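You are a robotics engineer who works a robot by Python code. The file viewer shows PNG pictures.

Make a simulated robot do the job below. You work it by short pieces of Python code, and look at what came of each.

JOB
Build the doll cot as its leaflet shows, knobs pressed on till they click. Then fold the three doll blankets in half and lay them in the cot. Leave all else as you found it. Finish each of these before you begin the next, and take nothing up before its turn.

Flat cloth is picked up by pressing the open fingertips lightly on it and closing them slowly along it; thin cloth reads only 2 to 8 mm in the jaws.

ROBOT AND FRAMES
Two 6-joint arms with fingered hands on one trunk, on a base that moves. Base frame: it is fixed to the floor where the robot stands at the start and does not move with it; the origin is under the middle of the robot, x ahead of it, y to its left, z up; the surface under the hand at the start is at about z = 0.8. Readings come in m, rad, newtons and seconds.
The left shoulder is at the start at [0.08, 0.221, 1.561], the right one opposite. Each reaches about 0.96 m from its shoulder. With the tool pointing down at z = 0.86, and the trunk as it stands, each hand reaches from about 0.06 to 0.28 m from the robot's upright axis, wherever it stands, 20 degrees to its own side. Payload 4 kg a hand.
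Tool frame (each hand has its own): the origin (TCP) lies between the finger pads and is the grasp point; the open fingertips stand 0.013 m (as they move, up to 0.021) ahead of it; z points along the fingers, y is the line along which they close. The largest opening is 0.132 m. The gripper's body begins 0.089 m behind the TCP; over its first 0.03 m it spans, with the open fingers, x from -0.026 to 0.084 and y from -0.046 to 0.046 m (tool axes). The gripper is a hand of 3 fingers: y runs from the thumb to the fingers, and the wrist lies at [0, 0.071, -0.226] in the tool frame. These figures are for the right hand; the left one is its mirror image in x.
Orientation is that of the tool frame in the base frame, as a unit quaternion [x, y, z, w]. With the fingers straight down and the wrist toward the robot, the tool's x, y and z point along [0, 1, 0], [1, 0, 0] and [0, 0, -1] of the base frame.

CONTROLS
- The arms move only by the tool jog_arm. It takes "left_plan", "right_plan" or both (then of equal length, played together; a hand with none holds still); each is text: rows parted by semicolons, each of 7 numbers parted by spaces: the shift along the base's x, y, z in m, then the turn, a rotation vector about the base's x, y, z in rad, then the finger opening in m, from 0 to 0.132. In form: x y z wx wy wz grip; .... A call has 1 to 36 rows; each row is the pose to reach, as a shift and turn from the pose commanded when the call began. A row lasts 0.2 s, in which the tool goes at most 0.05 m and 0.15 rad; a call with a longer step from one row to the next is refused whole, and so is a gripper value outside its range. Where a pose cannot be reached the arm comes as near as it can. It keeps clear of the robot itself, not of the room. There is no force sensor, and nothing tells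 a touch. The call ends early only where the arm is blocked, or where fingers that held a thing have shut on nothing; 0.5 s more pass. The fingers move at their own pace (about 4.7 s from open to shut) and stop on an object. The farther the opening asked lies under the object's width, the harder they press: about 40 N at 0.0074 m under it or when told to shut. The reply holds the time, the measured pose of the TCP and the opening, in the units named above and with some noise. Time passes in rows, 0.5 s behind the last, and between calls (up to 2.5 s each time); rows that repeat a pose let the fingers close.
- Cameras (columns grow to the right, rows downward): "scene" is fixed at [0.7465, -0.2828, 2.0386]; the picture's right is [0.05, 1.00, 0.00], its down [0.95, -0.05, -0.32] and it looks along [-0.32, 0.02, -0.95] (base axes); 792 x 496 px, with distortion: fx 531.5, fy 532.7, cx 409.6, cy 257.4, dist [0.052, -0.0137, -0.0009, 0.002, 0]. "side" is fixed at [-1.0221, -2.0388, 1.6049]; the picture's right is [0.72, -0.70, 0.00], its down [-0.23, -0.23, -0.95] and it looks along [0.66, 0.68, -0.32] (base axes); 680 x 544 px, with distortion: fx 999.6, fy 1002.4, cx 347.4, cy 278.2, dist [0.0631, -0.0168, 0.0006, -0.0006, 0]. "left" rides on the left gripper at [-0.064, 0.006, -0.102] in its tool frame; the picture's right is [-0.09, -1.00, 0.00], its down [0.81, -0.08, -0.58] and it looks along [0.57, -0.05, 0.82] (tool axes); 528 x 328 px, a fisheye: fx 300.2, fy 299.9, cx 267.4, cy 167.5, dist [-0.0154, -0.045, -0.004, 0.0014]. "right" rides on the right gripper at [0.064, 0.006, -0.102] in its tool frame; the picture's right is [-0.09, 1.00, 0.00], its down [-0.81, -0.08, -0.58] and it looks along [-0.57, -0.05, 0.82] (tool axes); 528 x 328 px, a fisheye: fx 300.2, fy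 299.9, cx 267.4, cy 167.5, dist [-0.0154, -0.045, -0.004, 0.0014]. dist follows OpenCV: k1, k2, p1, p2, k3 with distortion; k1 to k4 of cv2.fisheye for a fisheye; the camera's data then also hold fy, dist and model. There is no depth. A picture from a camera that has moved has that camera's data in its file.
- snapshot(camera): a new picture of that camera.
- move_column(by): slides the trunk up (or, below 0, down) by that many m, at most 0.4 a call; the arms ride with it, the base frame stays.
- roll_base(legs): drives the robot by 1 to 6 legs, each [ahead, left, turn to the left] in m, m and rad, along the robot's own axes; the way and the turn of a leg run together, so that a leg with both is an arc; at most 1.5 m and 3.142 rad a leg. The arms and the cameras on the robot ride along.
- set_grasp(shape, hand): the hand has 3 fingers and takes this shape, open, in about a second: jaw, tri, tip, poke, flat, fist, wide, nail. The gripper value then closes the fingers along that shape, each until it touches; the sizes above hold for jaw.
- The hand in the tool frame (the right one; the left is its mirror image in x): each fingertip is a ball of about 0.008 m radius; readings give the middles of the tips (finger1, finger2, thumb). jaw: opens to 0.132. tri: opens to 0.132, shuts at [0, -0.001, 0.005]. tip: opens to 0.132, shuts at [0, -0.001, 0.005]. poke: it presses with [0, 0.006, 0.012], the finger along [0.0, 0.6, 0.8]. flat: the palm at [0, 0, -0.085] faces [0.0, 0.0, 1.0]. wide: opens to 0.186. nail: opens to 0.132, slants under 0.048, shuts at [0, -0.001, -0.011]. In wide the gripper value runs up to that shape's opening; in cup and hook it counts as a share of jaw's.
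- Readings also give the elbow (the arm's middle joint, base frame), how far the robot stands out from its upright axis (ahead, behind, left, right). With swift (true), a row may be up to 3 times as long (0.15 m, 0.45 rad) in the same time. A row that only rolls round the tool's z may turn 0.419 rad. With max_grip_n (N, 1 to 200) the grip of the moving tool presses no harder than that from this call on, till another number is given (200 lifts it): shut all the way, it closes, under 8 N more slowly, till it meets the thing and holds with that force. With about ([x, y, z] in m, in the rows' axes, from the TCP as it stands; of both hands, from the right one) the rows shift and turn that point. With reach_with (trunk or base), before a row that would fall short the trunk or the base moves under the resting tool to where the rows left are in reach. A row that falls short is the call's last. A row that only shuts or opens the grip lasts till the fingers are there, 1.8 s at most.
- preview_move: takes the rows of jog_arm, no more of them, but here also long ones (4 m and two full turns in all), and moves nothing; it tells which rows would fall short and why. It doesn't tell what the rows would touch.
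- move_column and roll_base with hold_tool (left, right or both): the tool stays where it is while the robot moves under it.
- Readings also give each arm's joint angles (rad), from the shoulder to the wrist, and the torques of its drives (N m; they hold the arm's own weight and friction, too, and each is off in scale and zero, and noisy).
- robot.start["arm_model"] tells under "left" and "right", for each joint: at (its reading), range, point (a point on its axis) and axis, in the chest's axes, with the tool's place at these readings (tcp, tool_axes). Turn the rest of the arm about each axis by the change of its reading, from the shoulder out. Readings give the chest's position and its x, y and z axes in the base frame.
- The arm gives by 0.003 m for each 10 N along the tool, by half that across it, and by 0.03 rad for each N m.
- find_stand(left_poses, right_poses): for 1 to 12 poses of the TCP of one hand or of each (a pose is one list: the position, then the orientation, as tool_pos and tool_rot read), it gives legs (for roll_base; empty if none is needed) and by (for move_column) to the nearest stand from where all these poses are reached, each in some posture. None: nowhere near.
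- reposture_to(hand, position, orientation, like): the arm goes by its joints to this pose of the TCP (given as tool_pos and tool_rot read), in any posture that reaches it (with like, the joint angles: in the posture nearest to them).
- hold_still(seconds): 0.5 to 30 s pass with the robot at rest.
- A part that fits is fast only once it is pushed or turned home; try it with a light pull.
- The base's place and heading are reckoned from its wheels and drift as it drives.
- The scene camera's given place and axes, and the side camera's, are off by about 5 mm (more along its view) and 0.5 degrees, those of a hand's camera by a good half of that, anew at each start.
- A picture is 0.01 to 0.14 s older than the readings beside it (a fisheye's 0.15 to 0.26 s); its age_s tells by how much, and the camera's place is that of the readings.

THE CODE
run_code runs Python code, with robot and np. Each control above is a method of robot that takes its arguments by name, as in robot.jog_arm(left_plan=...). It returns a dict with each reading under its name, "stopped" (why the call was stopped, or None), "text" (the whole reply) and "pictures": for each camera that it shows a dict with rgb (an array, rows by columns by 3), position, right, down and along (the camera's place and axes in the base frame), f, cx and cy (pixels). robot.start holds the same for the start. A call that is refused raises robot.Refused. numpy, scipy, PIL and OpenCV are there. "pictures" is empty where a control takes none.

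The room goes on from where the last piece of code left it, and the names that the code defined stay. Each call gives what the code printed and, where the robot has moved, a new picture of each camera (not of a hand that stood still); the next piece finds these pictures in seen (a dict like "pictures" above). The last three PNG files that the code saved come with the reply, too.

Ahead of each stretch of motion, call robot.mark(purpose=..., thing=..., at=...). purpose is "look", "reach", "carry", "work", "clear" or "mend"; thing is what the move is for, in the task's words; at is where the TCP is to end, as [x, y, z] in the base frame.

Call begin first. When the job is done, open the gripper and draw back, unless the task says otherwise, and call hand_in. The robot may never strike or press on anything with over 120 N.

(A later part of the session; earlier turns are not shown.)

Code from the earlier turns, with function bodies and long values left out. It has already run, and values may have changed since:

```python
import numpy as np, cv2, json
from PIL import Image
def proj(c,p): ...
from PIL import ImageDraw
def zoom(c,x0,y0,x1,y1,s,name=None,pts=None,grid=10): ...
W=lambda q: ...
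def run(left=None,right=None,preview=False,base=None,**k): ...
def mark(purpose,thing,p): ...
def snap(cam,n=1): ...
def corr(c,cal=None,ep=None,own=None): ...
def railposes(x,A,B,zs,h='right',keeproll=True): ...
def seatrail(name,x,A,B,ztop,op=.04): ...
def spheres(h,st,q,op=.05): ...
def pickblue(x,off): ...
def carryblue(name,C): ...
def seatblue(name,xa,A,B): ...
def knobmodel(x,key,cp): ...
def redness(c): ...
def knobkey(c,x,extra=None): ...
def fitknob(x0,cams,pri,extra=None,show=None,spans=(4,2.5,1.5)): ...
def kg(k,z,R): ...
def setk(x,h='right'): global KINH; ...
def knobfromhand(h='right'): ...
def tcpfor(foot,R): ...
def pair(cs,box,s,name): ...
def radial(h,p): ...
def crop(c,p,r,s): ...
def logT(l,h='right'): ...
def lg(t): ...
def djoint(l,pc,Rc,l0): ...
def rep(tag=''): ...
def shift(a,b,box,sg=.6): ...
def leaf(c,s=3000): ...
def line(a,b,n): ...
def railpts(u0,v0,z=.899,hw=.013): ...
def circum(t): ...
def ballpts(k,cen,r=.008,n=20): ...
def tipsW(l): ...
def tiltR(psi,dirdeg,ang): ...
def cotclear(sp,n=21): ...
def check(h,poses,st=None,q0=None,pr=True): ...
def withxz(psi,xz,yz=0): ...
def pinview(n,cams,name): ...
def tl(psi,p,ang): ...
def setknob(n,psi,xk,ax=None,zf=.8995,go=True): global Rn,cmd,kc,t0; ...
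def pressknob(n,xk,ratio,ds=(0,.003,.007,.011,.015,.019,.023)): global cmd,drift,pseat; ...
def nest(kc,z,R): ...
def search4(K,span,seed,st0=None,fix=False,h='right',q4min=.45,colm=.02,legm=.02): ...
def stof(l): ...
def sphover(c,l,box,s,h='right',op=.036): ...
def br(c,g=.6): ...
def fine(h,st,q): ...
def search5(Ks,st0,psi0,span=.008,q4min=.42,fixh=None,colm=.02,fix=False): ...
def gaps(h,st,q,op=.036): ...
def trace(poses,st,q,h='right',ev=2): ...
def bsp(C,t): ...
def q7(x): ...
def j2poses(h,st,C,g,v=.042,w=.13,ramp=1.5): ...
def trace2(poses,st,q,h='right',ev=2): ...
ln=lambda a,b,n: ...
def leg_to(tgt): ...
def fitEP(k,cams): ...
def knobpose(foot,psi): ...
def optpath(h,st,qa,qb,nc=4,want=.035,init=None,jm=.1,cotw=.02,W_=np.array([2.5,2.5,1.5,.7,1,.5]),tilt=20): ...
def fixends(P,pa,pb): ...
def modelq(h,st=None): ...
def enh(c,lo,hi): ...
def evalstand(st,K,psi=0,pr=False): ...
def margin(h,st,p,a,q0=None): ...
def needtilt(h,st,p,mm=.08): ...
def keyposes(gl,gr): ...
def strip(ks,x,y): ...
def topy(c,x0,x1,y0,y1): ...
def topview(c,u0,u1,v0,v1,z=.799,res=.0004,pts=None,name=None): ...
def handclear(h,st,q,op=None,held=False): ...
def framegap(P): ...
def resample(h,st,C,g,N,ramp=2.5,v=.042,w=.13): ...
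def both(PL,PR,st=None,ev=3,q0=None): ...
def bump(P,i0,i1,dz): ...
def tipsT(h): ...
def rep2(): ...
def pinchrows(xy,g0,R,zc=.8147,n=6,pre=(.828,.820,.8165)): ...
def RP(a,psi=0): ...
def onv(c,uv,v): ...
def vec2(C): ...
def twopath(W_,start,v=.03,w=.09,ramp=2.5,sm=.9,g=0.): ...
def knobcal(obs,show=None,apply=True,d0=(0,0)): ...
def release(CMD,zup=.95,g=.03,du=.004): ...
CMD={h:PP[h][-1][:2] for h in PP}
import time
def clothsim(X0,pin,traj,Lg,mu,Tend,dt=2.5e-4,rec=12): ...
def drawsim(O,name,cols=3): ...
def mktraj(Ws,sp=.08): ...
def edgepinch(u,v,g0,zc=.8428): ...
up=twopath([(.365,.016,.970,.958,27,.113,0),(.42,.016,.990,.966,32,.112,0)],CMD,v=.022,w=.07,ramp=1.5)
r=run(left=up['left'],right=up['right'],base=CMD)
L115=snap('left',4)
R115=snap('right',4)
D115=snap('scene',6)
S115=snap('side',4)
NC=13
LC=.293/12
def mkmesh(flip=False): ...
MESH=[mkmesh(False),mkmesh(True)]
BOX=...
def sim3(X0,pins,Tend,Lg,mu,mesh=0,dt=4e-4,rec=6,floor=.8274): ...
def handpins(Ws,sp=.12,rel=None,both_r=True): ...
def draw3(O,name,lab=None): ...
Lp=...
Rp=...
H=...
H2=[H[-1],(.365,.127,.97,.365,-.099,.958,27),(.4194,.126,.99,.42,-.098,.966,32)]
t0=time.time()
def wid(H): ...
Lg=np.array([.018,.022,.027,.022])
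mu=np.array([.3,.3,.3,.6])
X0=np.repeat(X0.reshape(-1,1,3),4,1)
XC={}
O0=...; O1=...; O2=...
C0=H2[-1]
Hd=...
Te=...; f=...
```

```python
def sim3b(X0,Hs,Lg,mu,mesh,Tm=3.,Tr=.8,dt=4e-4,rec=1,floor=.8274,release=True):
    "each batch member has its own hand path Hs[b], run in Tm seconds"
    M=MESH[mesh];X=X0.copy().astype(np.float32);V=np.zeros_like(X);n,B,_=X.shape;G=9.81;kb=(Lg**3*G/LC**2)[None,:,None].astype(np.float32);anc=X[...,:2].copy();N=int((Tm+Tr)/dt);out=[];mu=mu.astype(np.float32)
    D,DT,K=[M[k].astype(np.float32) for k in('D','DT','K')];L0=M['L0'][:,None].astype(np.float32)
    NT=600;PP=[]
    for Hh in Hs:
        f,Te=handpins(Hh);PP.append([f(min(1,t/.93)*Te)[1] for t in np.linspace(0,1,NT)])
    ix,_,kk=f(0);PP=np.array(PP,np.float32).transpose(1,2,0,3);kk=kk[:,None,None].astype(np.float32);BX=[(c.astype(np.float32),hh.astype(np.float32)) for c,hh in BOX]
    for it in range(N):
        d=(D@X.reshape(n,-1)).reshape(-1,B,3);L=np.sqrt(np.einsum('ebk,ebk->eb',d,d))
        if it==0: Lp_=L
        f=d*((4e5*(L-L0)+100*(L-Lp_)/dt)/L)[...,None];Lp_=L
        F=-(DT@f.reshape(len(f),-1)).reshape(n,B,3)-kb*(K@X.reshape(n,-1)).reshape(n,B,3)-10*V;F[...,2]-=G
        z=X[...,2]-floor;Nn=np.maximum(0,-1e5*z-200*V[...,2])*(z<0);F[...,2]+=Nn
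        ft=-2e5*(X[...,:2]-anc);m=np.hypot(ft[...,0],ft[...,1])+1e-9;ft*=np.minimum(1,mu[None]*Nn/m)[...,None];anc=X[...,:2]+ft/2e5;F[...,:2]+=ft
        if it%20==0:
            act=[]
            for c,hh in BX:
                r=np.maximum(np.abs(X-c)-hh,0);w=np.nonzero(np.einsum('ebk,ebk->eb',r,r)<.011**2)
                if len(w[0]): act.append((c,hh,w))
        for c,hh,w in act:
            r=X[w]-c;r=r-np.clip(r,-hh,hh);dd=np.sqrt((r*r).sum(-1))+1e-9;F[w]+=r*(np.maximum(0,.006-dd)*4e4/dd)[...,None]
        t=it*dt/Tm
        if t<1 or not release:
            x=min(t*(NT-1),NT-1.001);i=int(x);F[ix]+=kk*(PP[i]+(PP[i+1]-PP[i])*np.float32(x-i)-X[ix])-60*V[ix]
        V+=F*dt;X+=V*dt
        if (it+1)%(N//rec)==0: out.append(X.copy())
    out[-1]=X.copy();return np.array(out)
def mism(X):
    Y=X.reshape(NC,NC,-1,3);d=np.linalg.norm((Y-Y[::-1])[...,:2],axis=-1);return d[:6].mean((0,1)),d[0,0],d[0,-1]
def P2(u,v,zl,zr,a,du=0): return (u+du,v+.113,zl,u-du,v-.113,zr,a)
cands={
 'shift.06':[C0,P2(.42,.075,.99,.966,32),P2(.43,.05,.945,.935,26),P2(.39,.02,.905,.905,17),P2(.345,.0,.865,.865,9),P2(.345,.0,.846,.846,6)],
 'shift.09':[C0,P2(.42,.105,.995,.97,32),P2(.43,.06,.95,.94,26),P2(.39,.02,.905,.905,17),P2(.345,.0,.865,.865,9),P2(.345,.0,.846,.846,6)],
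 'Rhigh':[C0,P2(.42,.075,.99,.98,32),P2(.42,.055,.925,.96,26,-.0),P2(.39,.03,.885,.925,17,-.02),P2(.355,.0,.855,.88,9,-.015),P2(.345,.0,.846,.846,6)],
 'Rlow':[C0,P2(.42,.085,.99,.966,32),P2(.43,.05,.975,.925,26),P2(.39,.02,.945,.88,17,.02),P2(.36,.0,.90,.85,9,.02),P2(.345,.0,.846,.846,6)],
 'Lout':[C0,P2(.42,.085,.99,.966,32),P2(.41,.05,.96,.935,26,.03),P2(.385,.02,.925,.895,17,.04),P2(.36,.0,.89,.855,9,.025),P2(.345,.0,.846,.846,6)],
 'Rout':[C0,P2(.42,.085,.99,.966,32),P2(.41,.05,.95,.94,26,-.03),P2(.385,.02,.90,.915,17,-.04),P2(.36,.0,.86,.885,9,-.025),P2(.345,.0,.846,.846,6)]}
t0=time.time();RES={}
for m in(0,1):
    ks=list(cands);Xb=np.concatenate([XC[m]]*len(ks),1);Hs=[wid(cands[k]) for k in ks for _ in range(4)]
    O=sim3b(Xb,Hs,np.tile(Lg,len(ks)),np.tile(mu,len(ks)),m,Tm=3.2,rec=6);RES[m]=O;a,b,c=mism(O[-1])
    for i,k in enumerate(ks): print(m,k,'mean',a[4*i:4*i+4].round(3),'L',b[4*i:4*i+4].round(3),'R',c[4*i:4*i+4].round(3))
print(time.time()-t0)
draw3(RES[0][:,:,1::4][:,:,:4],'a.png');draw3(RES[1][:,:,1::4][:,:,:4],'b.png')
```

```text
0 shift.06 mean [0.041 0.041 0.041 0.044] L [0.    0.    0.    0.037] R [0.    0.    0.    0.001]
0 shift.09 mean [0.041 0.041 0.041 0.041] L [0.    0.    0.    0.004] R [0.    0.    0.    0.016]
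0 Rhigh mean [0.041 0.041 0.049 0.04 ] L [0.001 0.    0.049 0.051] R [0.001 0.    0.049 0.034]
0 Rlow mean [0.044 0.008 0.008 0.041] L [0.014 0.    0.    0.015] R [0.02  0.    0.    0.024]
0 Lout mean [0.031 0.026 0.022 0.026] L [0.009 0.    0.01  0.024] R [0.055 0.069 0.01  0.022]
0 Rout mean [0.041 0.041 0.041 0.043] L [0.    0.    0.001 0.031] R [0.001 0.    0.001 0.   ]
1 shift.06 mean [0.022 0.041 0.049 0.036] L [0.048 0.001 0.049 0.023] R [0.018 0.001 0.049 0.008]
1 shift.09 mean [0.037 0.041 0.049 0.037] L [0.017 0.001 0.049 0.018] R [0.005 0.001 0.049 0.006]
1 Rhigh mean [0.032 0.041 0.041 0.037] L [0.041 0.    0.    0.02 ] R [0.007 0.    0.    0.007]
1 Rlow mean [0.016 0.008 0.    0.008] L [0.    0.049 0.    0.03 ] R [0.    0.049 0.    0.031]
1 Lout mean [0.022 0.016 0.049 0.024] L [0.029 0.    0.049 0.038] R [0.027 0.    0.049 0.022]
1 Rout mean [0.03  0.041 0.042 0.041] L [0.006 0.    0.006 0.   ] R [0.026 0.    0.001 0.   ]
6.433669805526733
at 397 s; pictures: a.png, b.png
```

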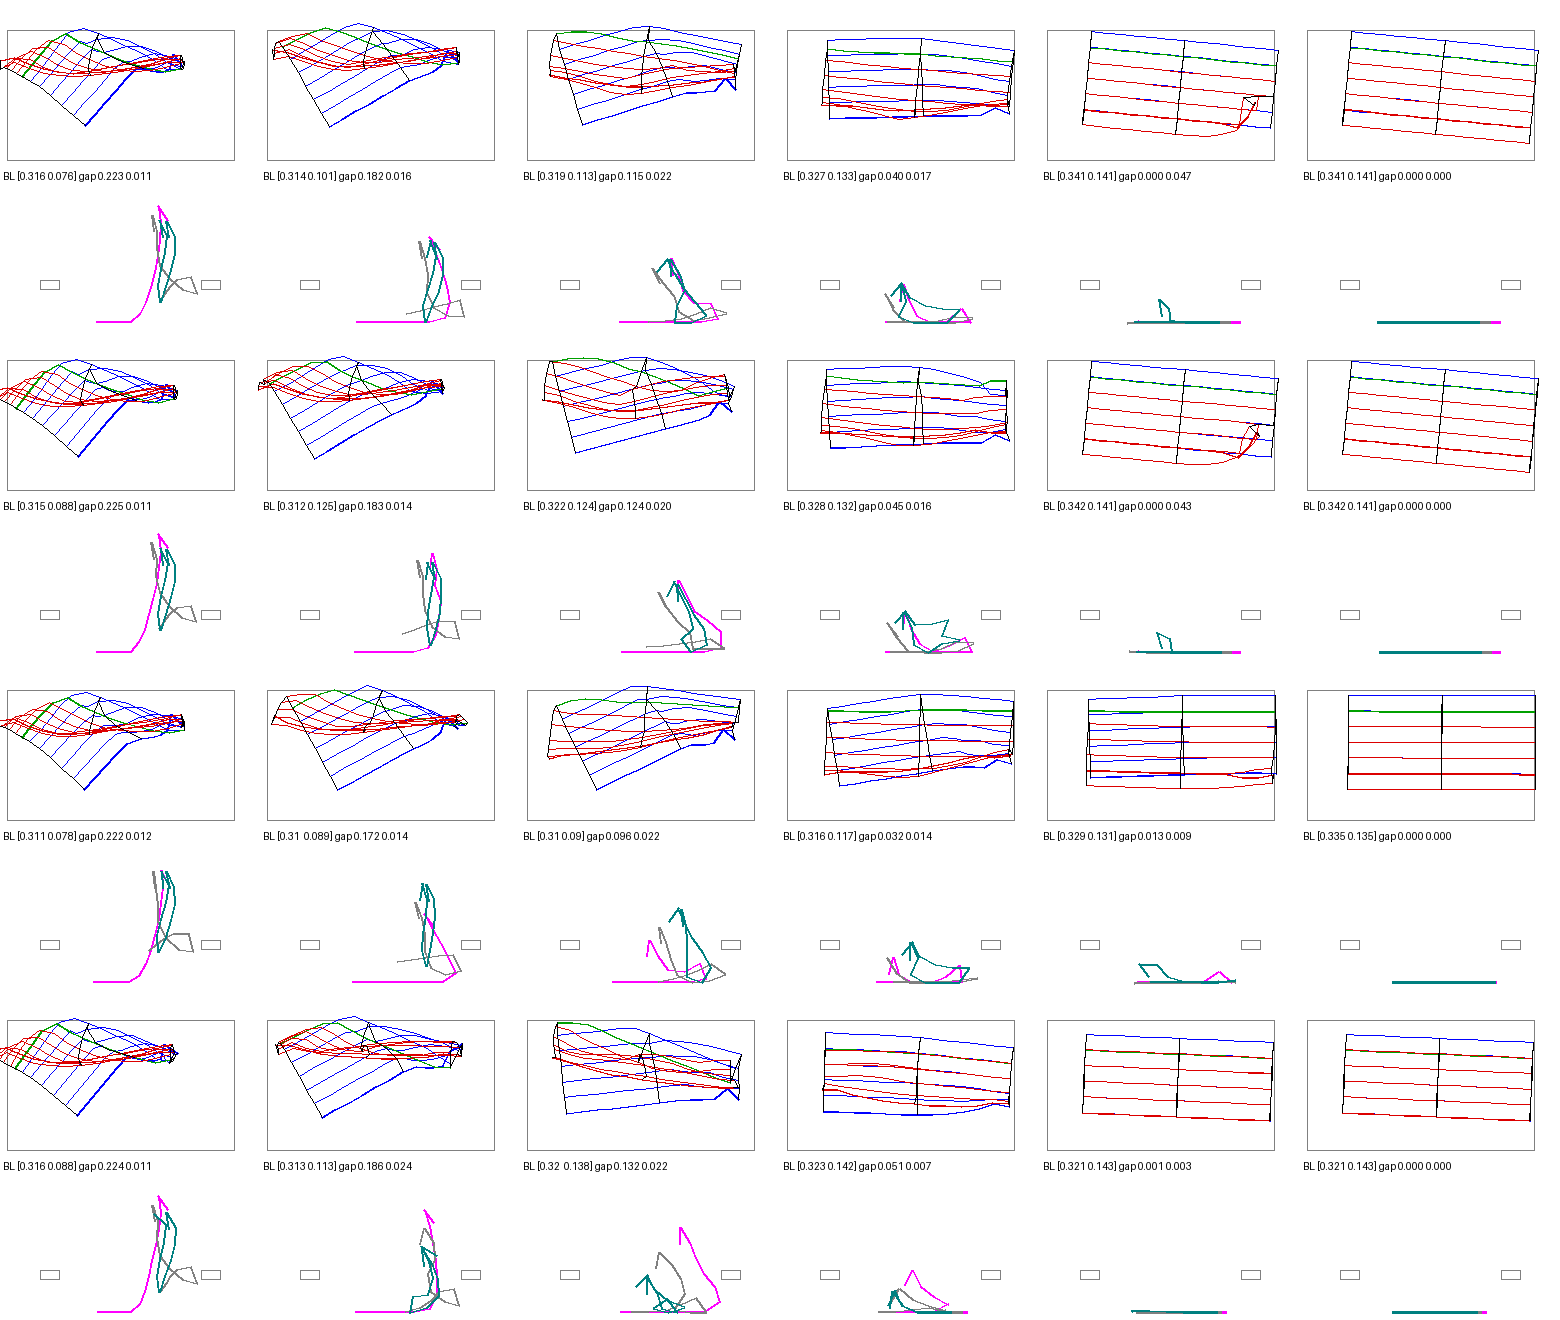

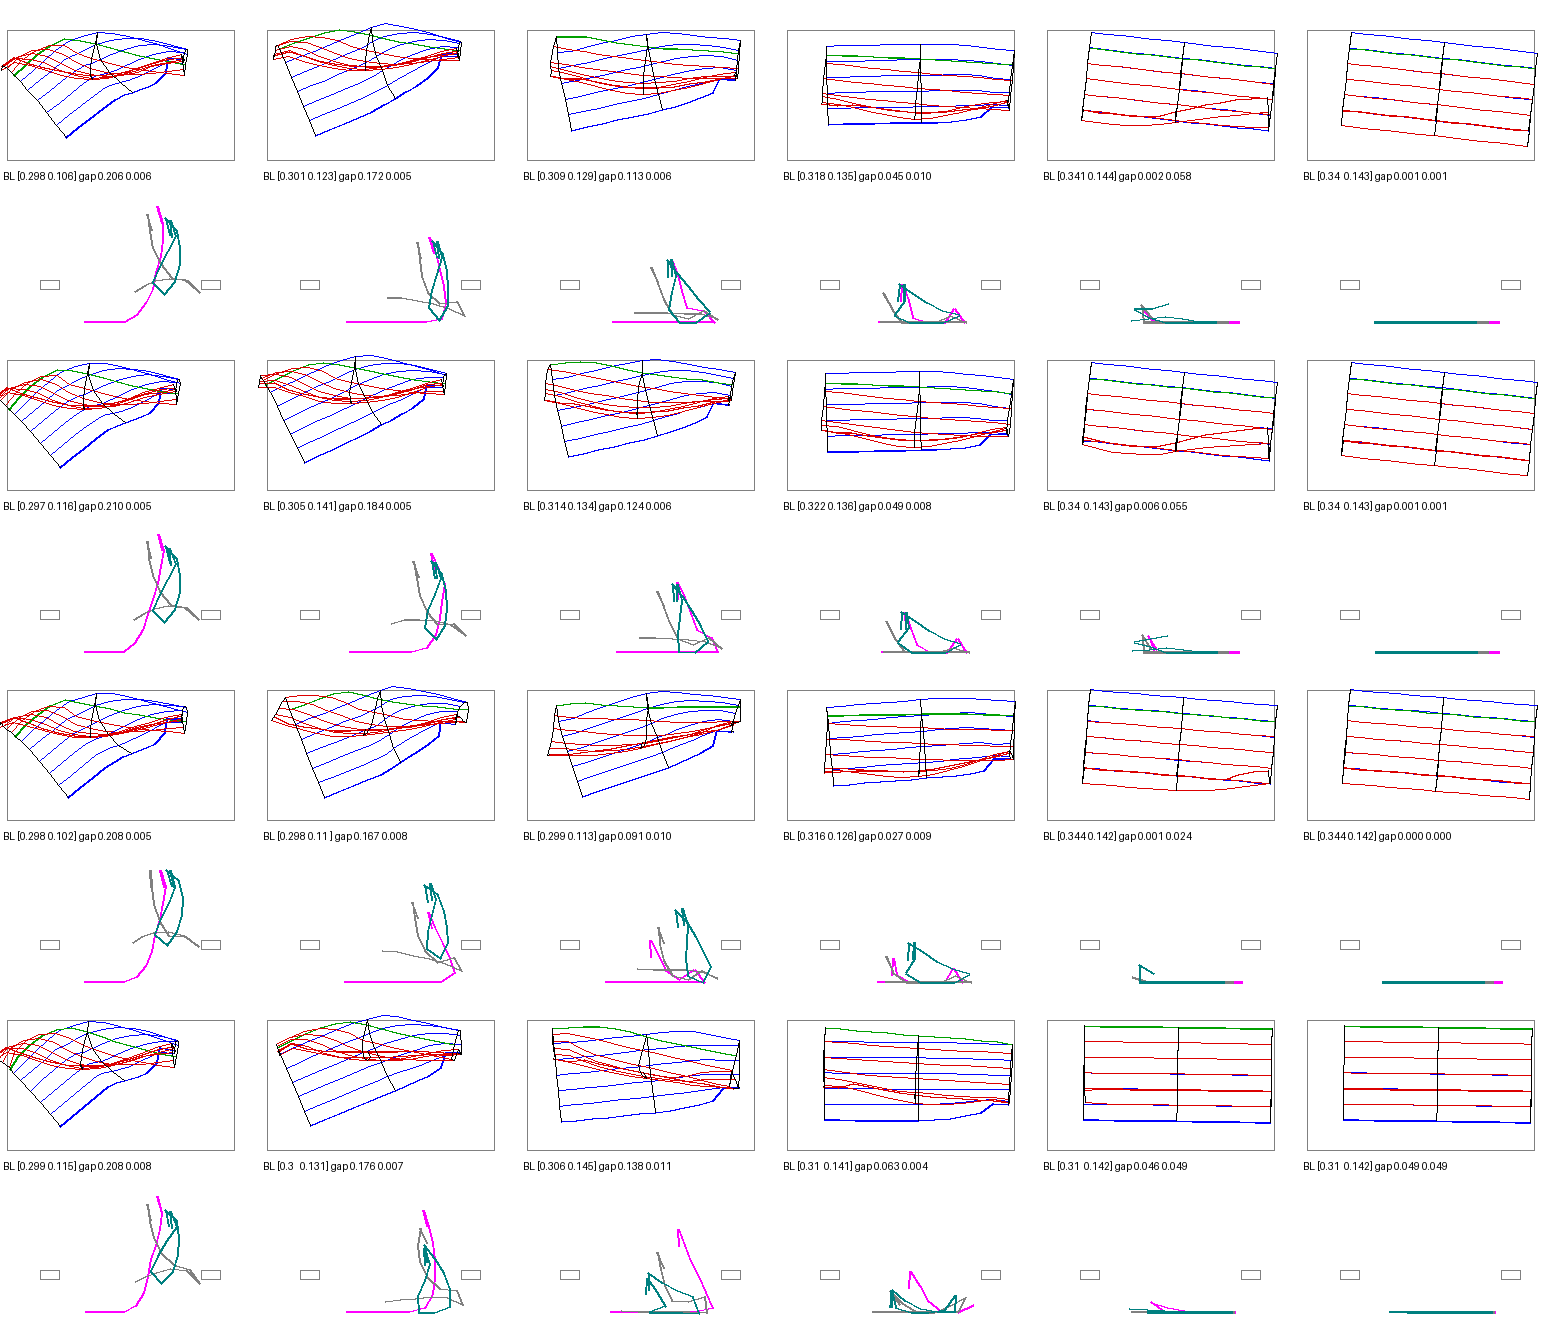

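```python
import scipy.sparse as sps
IJ=np.c_[np.repeat(np.arange(NC),NC),np.tile(np.arange(NC),NC)]
for M in MESH:
    ce=IJ[M['tris']].mean(1);M['ok']=np.linalg.norm(IJ[:,None]-ce[None],axis=2)>1.45
    nr=(np.abs(IJ[:,0]-6)>=4)&(IJ[:,1]>=10);M['ok']&=~(nr[:,None]&nr[M['tris']].any(1)[None])
def pinpath(Hh,NT=600,mode='mend'):
    Ws=np.array(Hh,float);s=np.r_[0,np.cumsum(np.maximum(np.maximum(np.linalg.norm(np.diff(Ws[:,:3],axis=0),axis=1),np.linalg.norm(np.diff(Ws[:,3:6],axis=0),axis=1)),.005))]
    tt=np.minimum(1,np.linspace(0,1,NT)/.93)*s[-1];Y=np.stack([np.interp(tt,s,Ws[:,i]) for i in range(7)],1);a=np.radians(Y[:,6]);zt=np.c_[np.sin(a),0*a,-np.cos(a)];yt=np.c_[np.cos(a),0*a,np.sin(a)];PP=[]
    for k,p in enumerate([Y[:,:3],Y[:,3:6]]+([Y[:,3:6]] if mode=='mend' else [])):
        ap=p-zt*(.011 if k<2 else .007);w=.007 if k<2 else .002;PP+=[ap,ap+zt*.0235-yt*w,ap+zt*.0235+yt*w]
    ix=[NC+1,1,2*NC+1,NC+11,11,2*NC+11,11*NC+11,12*NC+11,10*NC+11] if mode=='mend' else [6*NC+1,5*NC+1,7*NC+1,6*NC+11,5*NC+11,7*NC+11]
    return np.array(ix),np.stack(PP,1)
def sim3c(X0,Hs,Lg,mu,mesh,Tm=3.,Tr=.8,dt=4e-4,rec=1,floor=.8274,release=True,mode='mend',th=.0055,boxes=True):
    M=MESH[mesh];X=X0.astype(np.float32).copy();V=np.zeros_like(X);n,B,_=X.shape;G=9.81;kb=(Lg**3*G/LC**2)[None,:,None].astype(np.float32);anc=X[...,:2].copy();N=int((Tm+Tr)/dt);out=[];mu=mu.astype(np.float32);held=None
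    D,DT,K=[M[k].astype(np.float32) for k in('D','DT','K')];L0=M['L0'][:,None].astype(np.float32);NT=600;tr=M['tris']
    PP=[pinpath(Hh,NT,mode) for Hh in Hs];ix=PP[0][0];PP=np.array([p[1] for p in PP],np.float32).transpose(1,2,0,3);kk=np.array([3e5,1e4,1e4]*(len(ix)//3),np.float32)[:,None,None];BX=[(c.astype(np.float32),hh.astype(np.float32)) for c,hh in BOX] if boxes else []
    for it in range(N):
        d=(D@X.reshape(n,-1)).reshape(-1,B,3);L=np.sqrt(np.einsum('ebk,ebk->eb',d,d))
        if it==0: Lp_=L
        f=d*((4e5*(L-L0)+100*(L-Lp_)/dt)/L)[...,None];Lp_=L
        F=-(DT@f.reshape(len(f),-1)).reshape(n,B,3)-kb*(K@X.reshape(n,-1)).reshape(n,B,3)-10*V;F[...,2]-=G
        z=X[...,2]-floor;Nn=np.maximum(0,-1e5*z-200*V[...,2])*(z<0);F[...,2]+=Nn
        ft=-2e5*(X[...,:2]-anc);m=np.hypot(ft[...,0],ft[...,1])+1e-9;ft*=np.minimum(1,mu[None]*Nn/m)[...,None];anc=X[...,:2]+ft/2e5;F[...,:2]+=ft
        if it%25==0:
            act=[]
            for c,hh in BX:
                r=np.maximum(np.abs(X-c)-hh,0);w=np.nonzero(np.einsum('ebk,ebk->eb',r,r)<.011**2)
                if len(w[0]): act.append((c,hh,w))
            Xb=(X-X.mean(0)).transpose(1,0,2);Cb=Xb[:,tr].mean(2);d2=(Xb*Xb).sum(-1)[:,:,None]+(Cb*Cb).sum(-1)[:,None]-2*Xb@Cb.transpose(0,2,1)
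            b_,v_,t_=np.nonzero((d2<.0205**2)&M['ok']);a0=Xb[b_,tr[t_,0]];e1=Xb[b_,tr[t_,1]]-a0;e2=Xb[b_,tr[t_,2]]-a0;r=Xb[b_,v_]-a0;nn=np.cross(e1,e2);A2=(nn*nn).sum(-1)
            w1=(np.cross(r,e2)*nn).sum(-1)/A2;w2=(np.cross(e1,r)*nn).sum(-1)/A2;nn/=np.sqrt(A2)[:,None];ds=(r*nn).sum(-1);w=np.c_[1-w1-w2,w1,w2]
            k=(w.min(1)>-.12)&(np.abs(ds)<.011);b_,v_,t_,w,nn=b_[k],v_[k],t_[k],w[k],nn[k]*np.sign(ds[k])[:,None];P_=len(b_)
            S=sps.csr_matrix((np.c_[np.ones(P_),-w].ravel().astype(np.float32),(np.c_[v_,tr[t_]]*B+b_[:,None]).ravel(),np.arange(P_+1)*4),shape=(P_,n*B));ST=S.T
        if P_:
            pen=np.maximum(0,th-np.einsum('pk,pk->p',S@X.reshape(-1,3),nn));rv=S@V.reshape(-1,3);fn=3e4*pen;sp=np.sqrt(np.einsum('pk,pk->p',rv,rv))+1e-6
            F+=(ST@(nn*fn[:,None]-rv*np.minimum(80,.6*fn/sp)[:,None])).reshape(n,B,3)
        for c,hh,w_ in act:
            r=X[w_]-c;r=r-np.clip(r,-hh,hh);dd=np.sqrt((r*r).sum(-1))+1e-9;F[w_]+=r*(np.maximum(0,.006-dd)*4e4/dd)[...,None]
        t=it*dt/Tm
        if t<1 or not release:
            x=min(t*(NT-1),NT-1.001);i=int(x);F[ix]+=kk*(PP[i]+(PP[i+1]-PP[i])*np.float32(x-i)-X[ix])-60*V[ix]
        elif held is None: held=X.copy()
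        V+=F*dt;X+=V*dt
        if (it+1)%(N//rec)==0: out.append(X.copy())
    out[-1]=X.copy();return np.array(out),held
Lp=np.array([(.339,.834),(.346,.855),(.353,.835),(.375,.835),(.398,.837),(.420,.843),(.441,.850),(.455,.830)]+[(.455-.0235*k,.828) for k in range(1,6)])
Rp=np.array([(.334,.834),(.341,.856),(.348,.835),(.370,.836),(.392,.840),(.405,.858),(.412,.837),(.434,.83),(.41,.828),(.385,.828),(.352,.828),(.341,.849),(.338,.828)])
X0=np.zeros((NC,NC,3))
for j in range(NC): t=j/12;P=Lp*(1-t)+Rp*t;X0[:,j]=np.c_[P[:,0],np.full(NC,.157-j*.0243),P[:,1]];X0[10:,j]=np.c_[np.array([.385,.36,.336])*(1-t**6)+Rp[10:,0]*t**6,np.full(3,.157-j*.0243),.828*(1-t**6)+Rp[10:,1]*t**6]
X0=np.repeat(X0.reshape(-1,1,3),4,1);Lg=np.array([.019,.023,.028,.023]);mu=np.array([.3,.3,.3,.55]);t0=time.time();XC={}
for m in(0,1):
    O0,_=sim3c(X0,[wid(H[:2])]*4,Lg,mu,m,Tm=.3,Tr=.3,release=False);O1,_=sim3c(O0[-1],[wid(H)]*4,Lg,mu,m,Tm=1.2,Tr=.5,release=False);O2,_=sim3c(O1[-1],[wid(H2)]*4,Lg,mu,m,Tm=1.4,Tr=.8,release=False);XC[m]=O2[-1]
    print(m,O1[-1,12*NC].astype(float).round(3).tolist(),O2[-1,12*NC].astype(float).round(3).tolist())
print(time.time()-t0)
def overlay(c,X,box,s,col=None):
    im=zoom(c,*box,s,grid=0);d=ImageDraw.Draw(im);E=((proj(corr(c),W(X.astype(float)))-box[:2]+.5)*s).reshape(NC,NC,2)
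    for i in(0,3,6,7,9,12): d.line([tuple(p) for p in E[i]],fill={0:'red',3:'orange',6:'lime',7:'cyan',9:'purple',12:'blue'}[i])
    for j in(0,12): d.line([tuple(p) for p in E[:,j]],fill='black')
    return im
im=Image.new('RGB',(1520,1000))
for m in(0,1):
    im.paste(overlay(S115,XC[m][:,1],(150,185,302,285),5),(760*m,0));im.paste(overlay(D115,XC[m][:,1],(400,220,552,320),5),(760*m,500))
im.save('a.png')
```

```text
0 [[0.274, 0.128, 0.827], [0.294, 0.126, 0.827], [0.239, 0.105, 0.827], [0.299, 0.128, 0.827]] [[0.283, 0.04, 0.827], [0.279, 0.039, 0.827], [0.287, 0.04, 0.827], [0.277, 0.038, 0.827]]
1 [[0.238, 0.117, 0.827], [0.243, 0.115, 0.827], [0.216, 0.099, 0.827], [0.249, 0.123, 0.827]] [[0.276, 0.047, 0.827], [0.28, 0.048, 0.827], [0.269, 0.053, 0.827], [0.267, 0.048, 0.827]]
5.288971900939941
at 397 s; pictures: a.png
```

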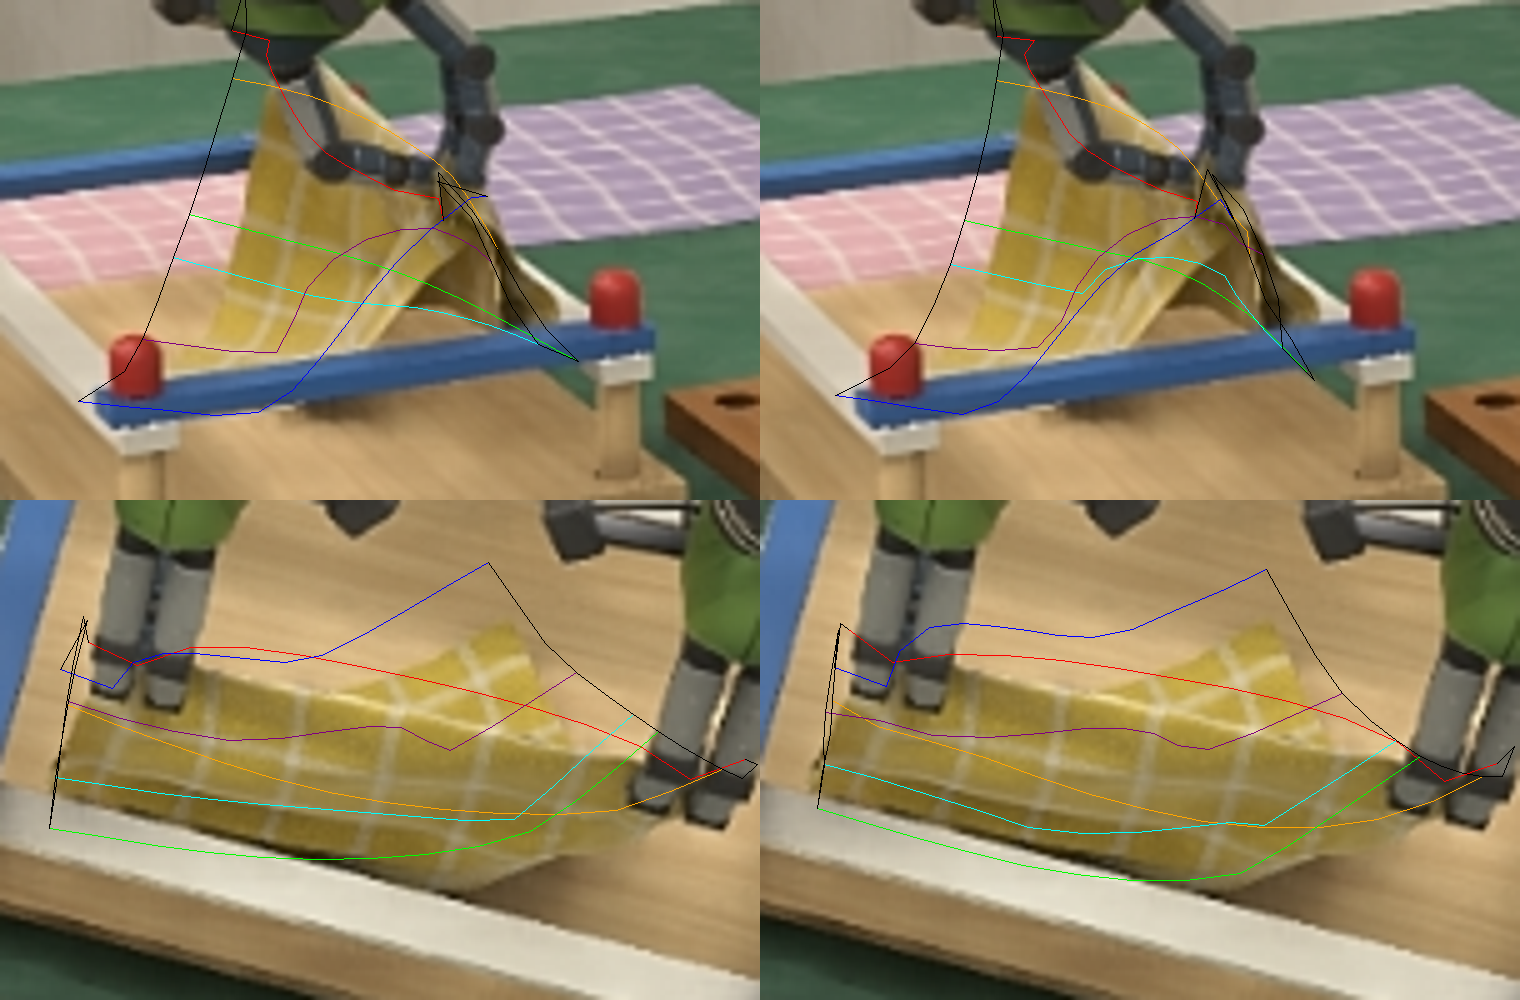

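```python
LpA=np.array([(.339,.832),(.346,.854),(.353,.833),(.372,.832),(.394,.836),(.414,.843),(.436,.846),(.452,.830)]+[(.452-.0244*k*.95,.828) for k in range(1,6)])
RpA=np.array([(.334,.832),(.341,.854),(.348,.833),(.370,.834),(.392,.838),(.405,.856),(.410,.835),(.432,.83),(.408,.828),(.383,.828),(.352,.829),(.341,.852),(.335,.829)])
X0=np.zeros((NC,NC,3))
for j in range(NC): t=j/12;P=LpA*(1-t)+RpA*t;X0[:,j]=np.c_[P[:,0],np.full(NC,.157-j*.0243),P[:,1]]
X0=np.repeat(X0.reshape(-1,1,3),4,1);XC={};XN={}
for m in(0,1):
    O0,_=sim3c(X0,[wid(H[:2])]*4,Lg,mu,m,Tm=.3,Tr=.3,release=False,th=0);O1,_=sim3c(O0[-1],[wid(H)]*4,Lg,mu,m,Tm=1.2,Tr=.5,release=False,th=0);O2,_=sim3c(O1[-1],[wid(H2)]*4,Lg,mu,m,Tm=1.4,Tr=.8,release=False,th=0);XN[m]=O2[-1]
    O3,_=sim3c(O2[-1],[wid([C0,C0])]*4,Lg,mu,m,Tm=.4,Tr=.4,release=False);XC[m]=O3[-1]
    print(m,O1[-1,12*NC].astype(float).round(3).tolist(),O2[-1,12*NC].astype(float).round(3).tolist(),O3[-1,12*NC].astype(float).round(3).tolist())
im=Image.new('RGB',(1520,1000))
for m in(0,1):
    im.paste(overlay(S115,XC[m][:,1],(150,185,302,285),5),(760*m,0));im.paste(overlay(D115,XC[m][:,1],(400,220,552,320),5),(760*m,500))
im.save('a.png')
zoom(S115,195,205,280,280,11,'b.png',grid=10)
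zoom(R115,60,0,330,220,4,'c.png',grid=20)
```

```text
0 [[0.285, 0.116, 0.827], [0.299, 0.126, 0.827], [0.299, 0.126, 0.827], [0.305, 0.124, 0.827]] [[0.31, 0.044, 0.827], [0.309, 0.051, 0.827], [0.299, 0.051, 0.827], [0.296, 0.049, 0.827]] [[0.311, 0.045, 0.827], [0.311, 0.054, 0.827], [0.3, 0.051, 0.827], [0.298, 0.048, 0.827]]
1 [[0.303, 0.13, 0.827], [0.303, 0.132, 0.827], [0.215, 0.096, 0.827], [0.31, 0.134, 0.827]] [[0.298, 0.063, 0.827], [0.298, 0.065, 0.827], [0.268, 0.05, 0.827], [0.294, 0.065, 0.827]] [[0.301, 0.065, 0.827], [0.299, 0.066, 0.827], [0.268, 0.051, 0.827], [0.296, 0.065, 0.827]]
at 397 s; pictures: a.png, b.png, c.png
```

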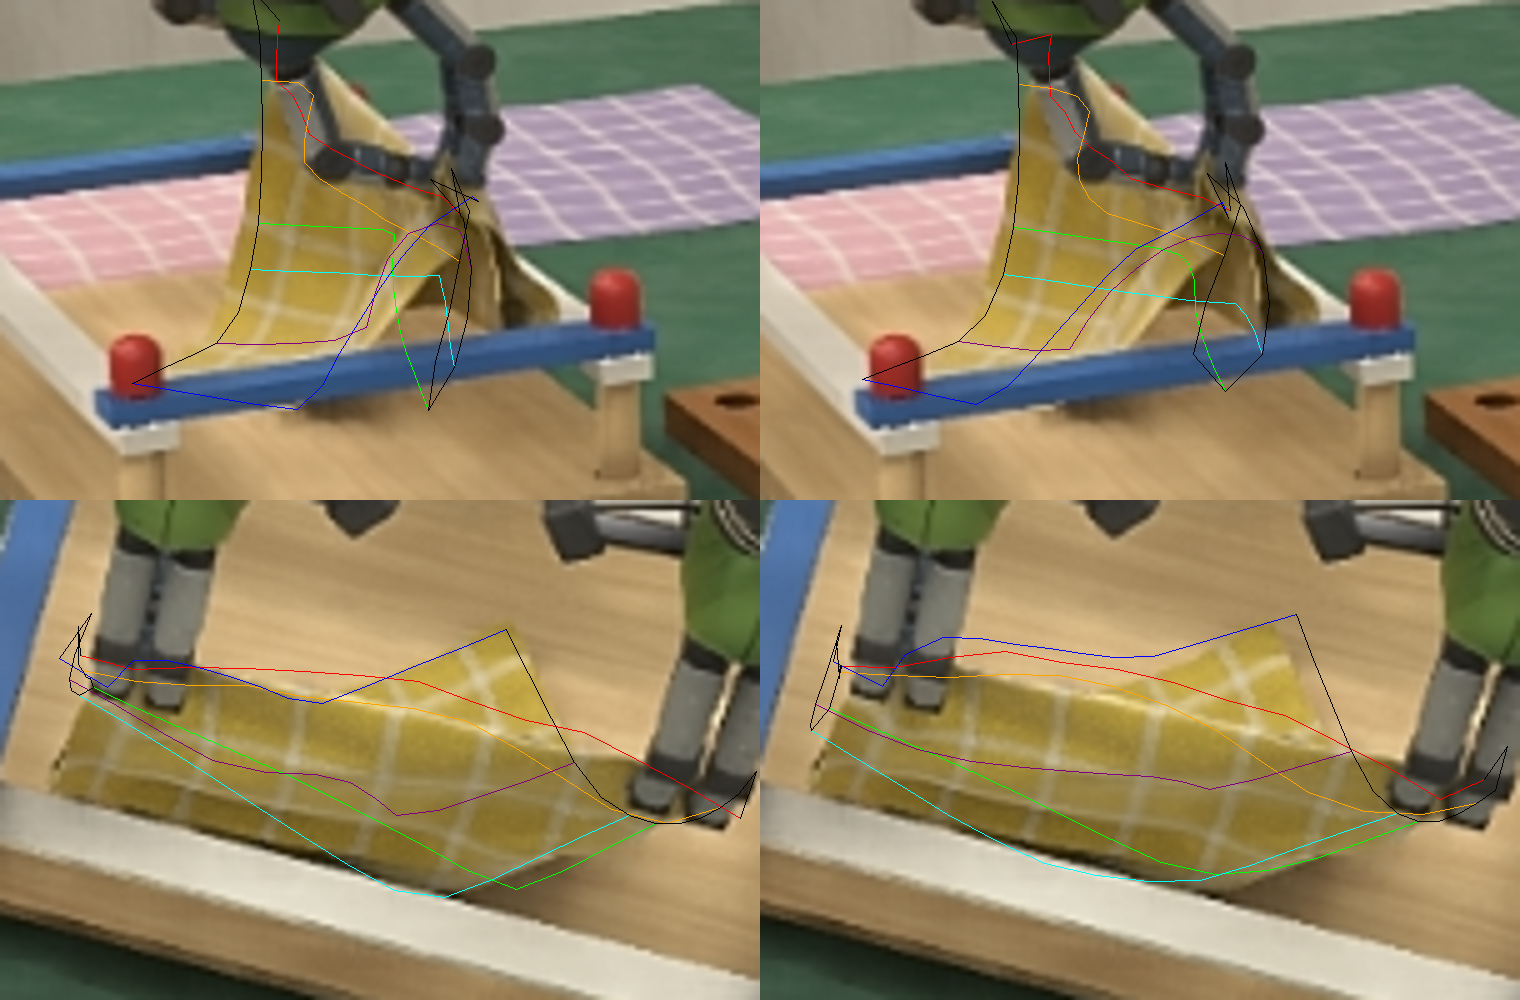

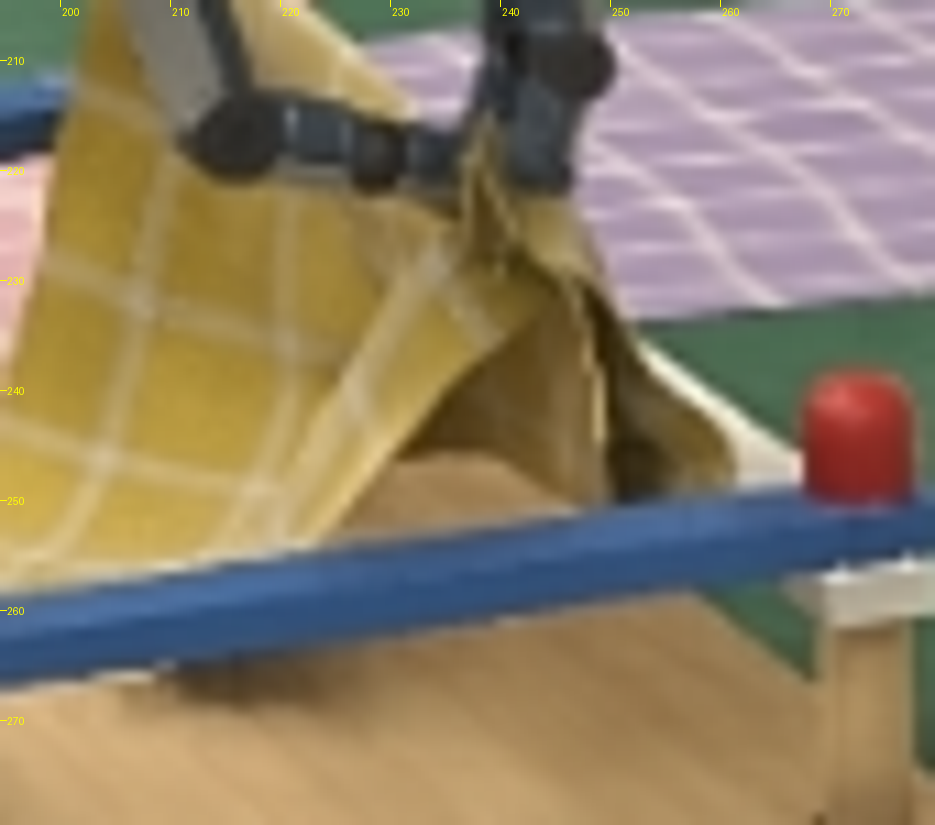

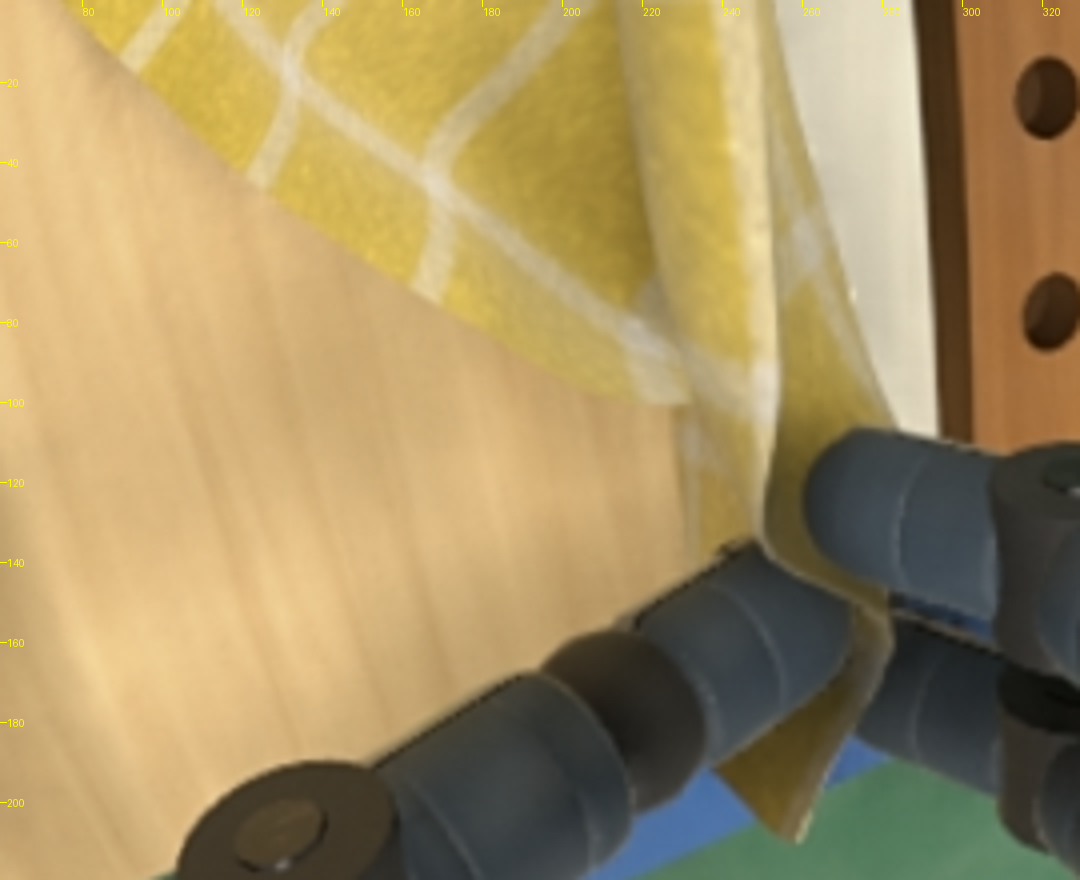

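```python
X0b=np.zeros((NC,NC,3))
for j in range(NC): t=j/12;P=Lp*(1-t)+Rp*t;X0b[:,j]=np.c_[P[:,0],np.full(NC,.157-j*.0243),P[:,1]];X0b[10:,j]=np.c_[np.array([.385,.36,.336])*(1-t**6)+Rp[10:,0]*t**6,np.full(3,.157-j*.0243),.828*(1-t**6)+Rp[10:,1]*t**6]
X0b=np.repeat(X0b.reshape(-1,1,3),4,1);ENS={}
for m in(0,1):
    O0,_=sim3c(X0b,[wid(H[:2])]*4,Lg,mu,m,Tm=.3,Tr=.3,release=False);O1,_=sim3c(O0[-1],[wid(H)]*4,Lg,mu,m,Tm=1.2,Tr=.5,release=False);O2,_=sim3c(O1[-1],[wid(H2)]*4,Lg,mu,m,Tm=1.4,Tr=.8,release=False)
    ENS[m]=np.concatenate([XC[m][:,[1,2,3]],O2[-1][:,[1,2,3]]],1)
LgE=np.array([.023,.029,.023]*2);muE=np.array([.3,.35,.55]*2)
def P3(u,v,z,dz,du):
    hv=np.sqrt(max(.1125**2-dz*dz-du*du,.1**2));a=np.interp(z+abs(dz),[.846,.87,.93,.99,1.08],[6,10,21,32,44]);return (u+du,v+hv,z+dz,u-du,v-hv,z-dz,a)
def mkpath(x):
    x=np.array(x);Hh=[C0]+[P3(*r) for r in x[:20].reshape(4,5)]+[P3(x[20],x[21],.846,0,0)];out=[]
    for r in Hh:
        r=list(r)
        for o in(0,3):
            r[o+2]=max(r[o+2],.846);r[o]=np.clip(r[o],np.interp(r[o+2],[.89,.93],[.333,.30]),np.interp(r[o+2],[.90,.94],[.41,.45]))
        sh=max(0,-.112-r[4]) if r[5]<.935 else 0;sh-=max(0,r[1]-.158) if r[2]<.935 else 0;r[1]+=sh;r[4]+=sh;out.append(tuple(r))
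    return out
def cost(held,fin):
    Y=held.reshape(NC,NC,-1,3);d=np.linalg.norm((Y-Y[::-1])[...,:2],axis=-1);c1=d[2:6].mean((0,1));c2=d[2:6].max((0,1))
    Z=fin.reshape(NC,NC,-1,3);d=np.linalg.norm((Z-Z[::-1])[...,:2],axis=-1);c3=d[1:6].mean((0,1));out=np.maximum(0,fin[...,0].max(0)-.468)+np.maximum(0,.262-fin[...,0].min(0))
    return c1+.5*c2+c3+out,c1,c2,c3
def evalx(xs,Tm=3.4):
    R_=[]
    for m in(0,1):
        O,held=sim3c(np.concatenate([ENS[m]]*len(xs),1),[wid(mkpath(x)) for x in xs for _ in range(6)],np.tile(LgE,len(xs)),np.tile(muE,len(xs)),m,Tm=Tm,Tr=.5);R_.append(np.array(cost(held,O[-1])).reshape(4,len(xs),6))
    return np.concatenate(R_,2)
xa=np.r_[.42,.085,.978,.012,0, .43,.05,.95,.025,0, .39,.02,.912,.03,.02, .36,.005,.875,.022,.018,.345,.005]
xb=np.r_[.42,.08,.978,.012,0, .43,.05,.94,.005,0, .39,.02,.905,0,0, .345,.005,.865,0,0,.345,.005]
xc=np.r_[.41,.08,.978,.012,0, .41,.05,.945,.018,0, .37,.02,.91,.02,.01, .345,.005,.87,.012,.008,.34,.005]
t0=time.time();Rr=evalx([xa,xb,xc]);print(time.time()-t0);np.set_printoptions(linewidth=200)
for i in range(3): print(Rr[0,i].mean().round(3));print(Rr[1:,i].astype(float).round(3))
```

```text
13.357948064804077
0.056
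[[0.042 0.044 0.042 0.001 0.001 0.001 0.043 0.001 0.042 0.004 0.002 0.002]
 [0.054 0.05  0.052 0.003 0.002 0.002 0.062 0.002 0.051 0.028 0.037 0.045]
 [0.043 0.049 0.047 0.001 0.001 0.001 0.048 0.001 0.049 0.001 0.001 0.001]]
0.055
[[0.044 0.037 0.038 0.001 0.001 0.002 0.039 0.008 0.037 0.007 0.011 0.008]
 [0.057 0.058 0.067 0.001 0.002 0.005 0.055 0.017 0.055 0.014 0.022 0.017]
 [0.049 0.051 0.047 0.001 0.001 0.001 0.049 0.001 0.048 0.001 0.001 0.001]]
0.059
[[0.04  0.042 0.04  0.005 0.001 0.002 0.037 0.007 0.041 0.006 0.015 0.004]
 [0.052 0.052 0.054 0.044 0.002 0.007 0.051 0.016 0.051 0.041 0.029 0.062]
 [0.053 0.049 0.045 0.001 0.001 0.001 0.039 0.001 0.049 0.001 0.003 0.001]]
at 397 s; pictures: none, as the robot has not moved
```

```python
S116=snap('side',16);D116=snap('scene',16)
for uv in[(238.5,215),(240.5,227),(246,230),(248.5,242),(249.5,250),(253,237),(261,246.5),(259,250),(255,257)]:
    print(uv,[np.round(onv(S116,uv,v),3) for v in(-.13,-.14)])
zoom(S116,225,205,280,270,14,'a.png',grid=5)
zoom(D116,400,235,470,300,12,'b.png',grid=5)
```

```text
(238.5, 215) [array([ 0.419, -0.13 ,  0.993]), array([ 0.416, -0.14 ,  0.996])]
(240.5, 227) [array([ 0.423, -0.13 ,  0.964]), array([ 0.42 , -0.14 ,  0.967])]
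(246, 230) [array([ 0.437, -0.13 ,  0.955]), array([ 0.433, -0.14 ,  0.958])]
(248.5, 242) [array([ 0.442, -0.13 ,  0.925]), array([ 0.438, -0.14 ,  0.929])]
(249.5, 250) [array([ 0.444, -0.13 ,  0.905]), array([ 0.44 , -0.14 ,  0.909])]
(253, 237) [array([ 0.453, -0.13 ,  0.936]), array([ 0.45 , -0.14 ,  0.939])]
(261, 246.5) [array([ 0.473, -0.13 ,  0.91 ]), array([ 0.469, -0.14 ,  0.913])]
(259, 250) [array([ 0.467, -0.13 ,  0.902]), array([ 0.464, -0.14 ,  0.906])]
(255, 257) [array([ 0.457, -0.13 ,  0.886]), array([ 0.453, -0.14 ,  0.89 ])]
at 397 s; pictures: a.png, b.png
```

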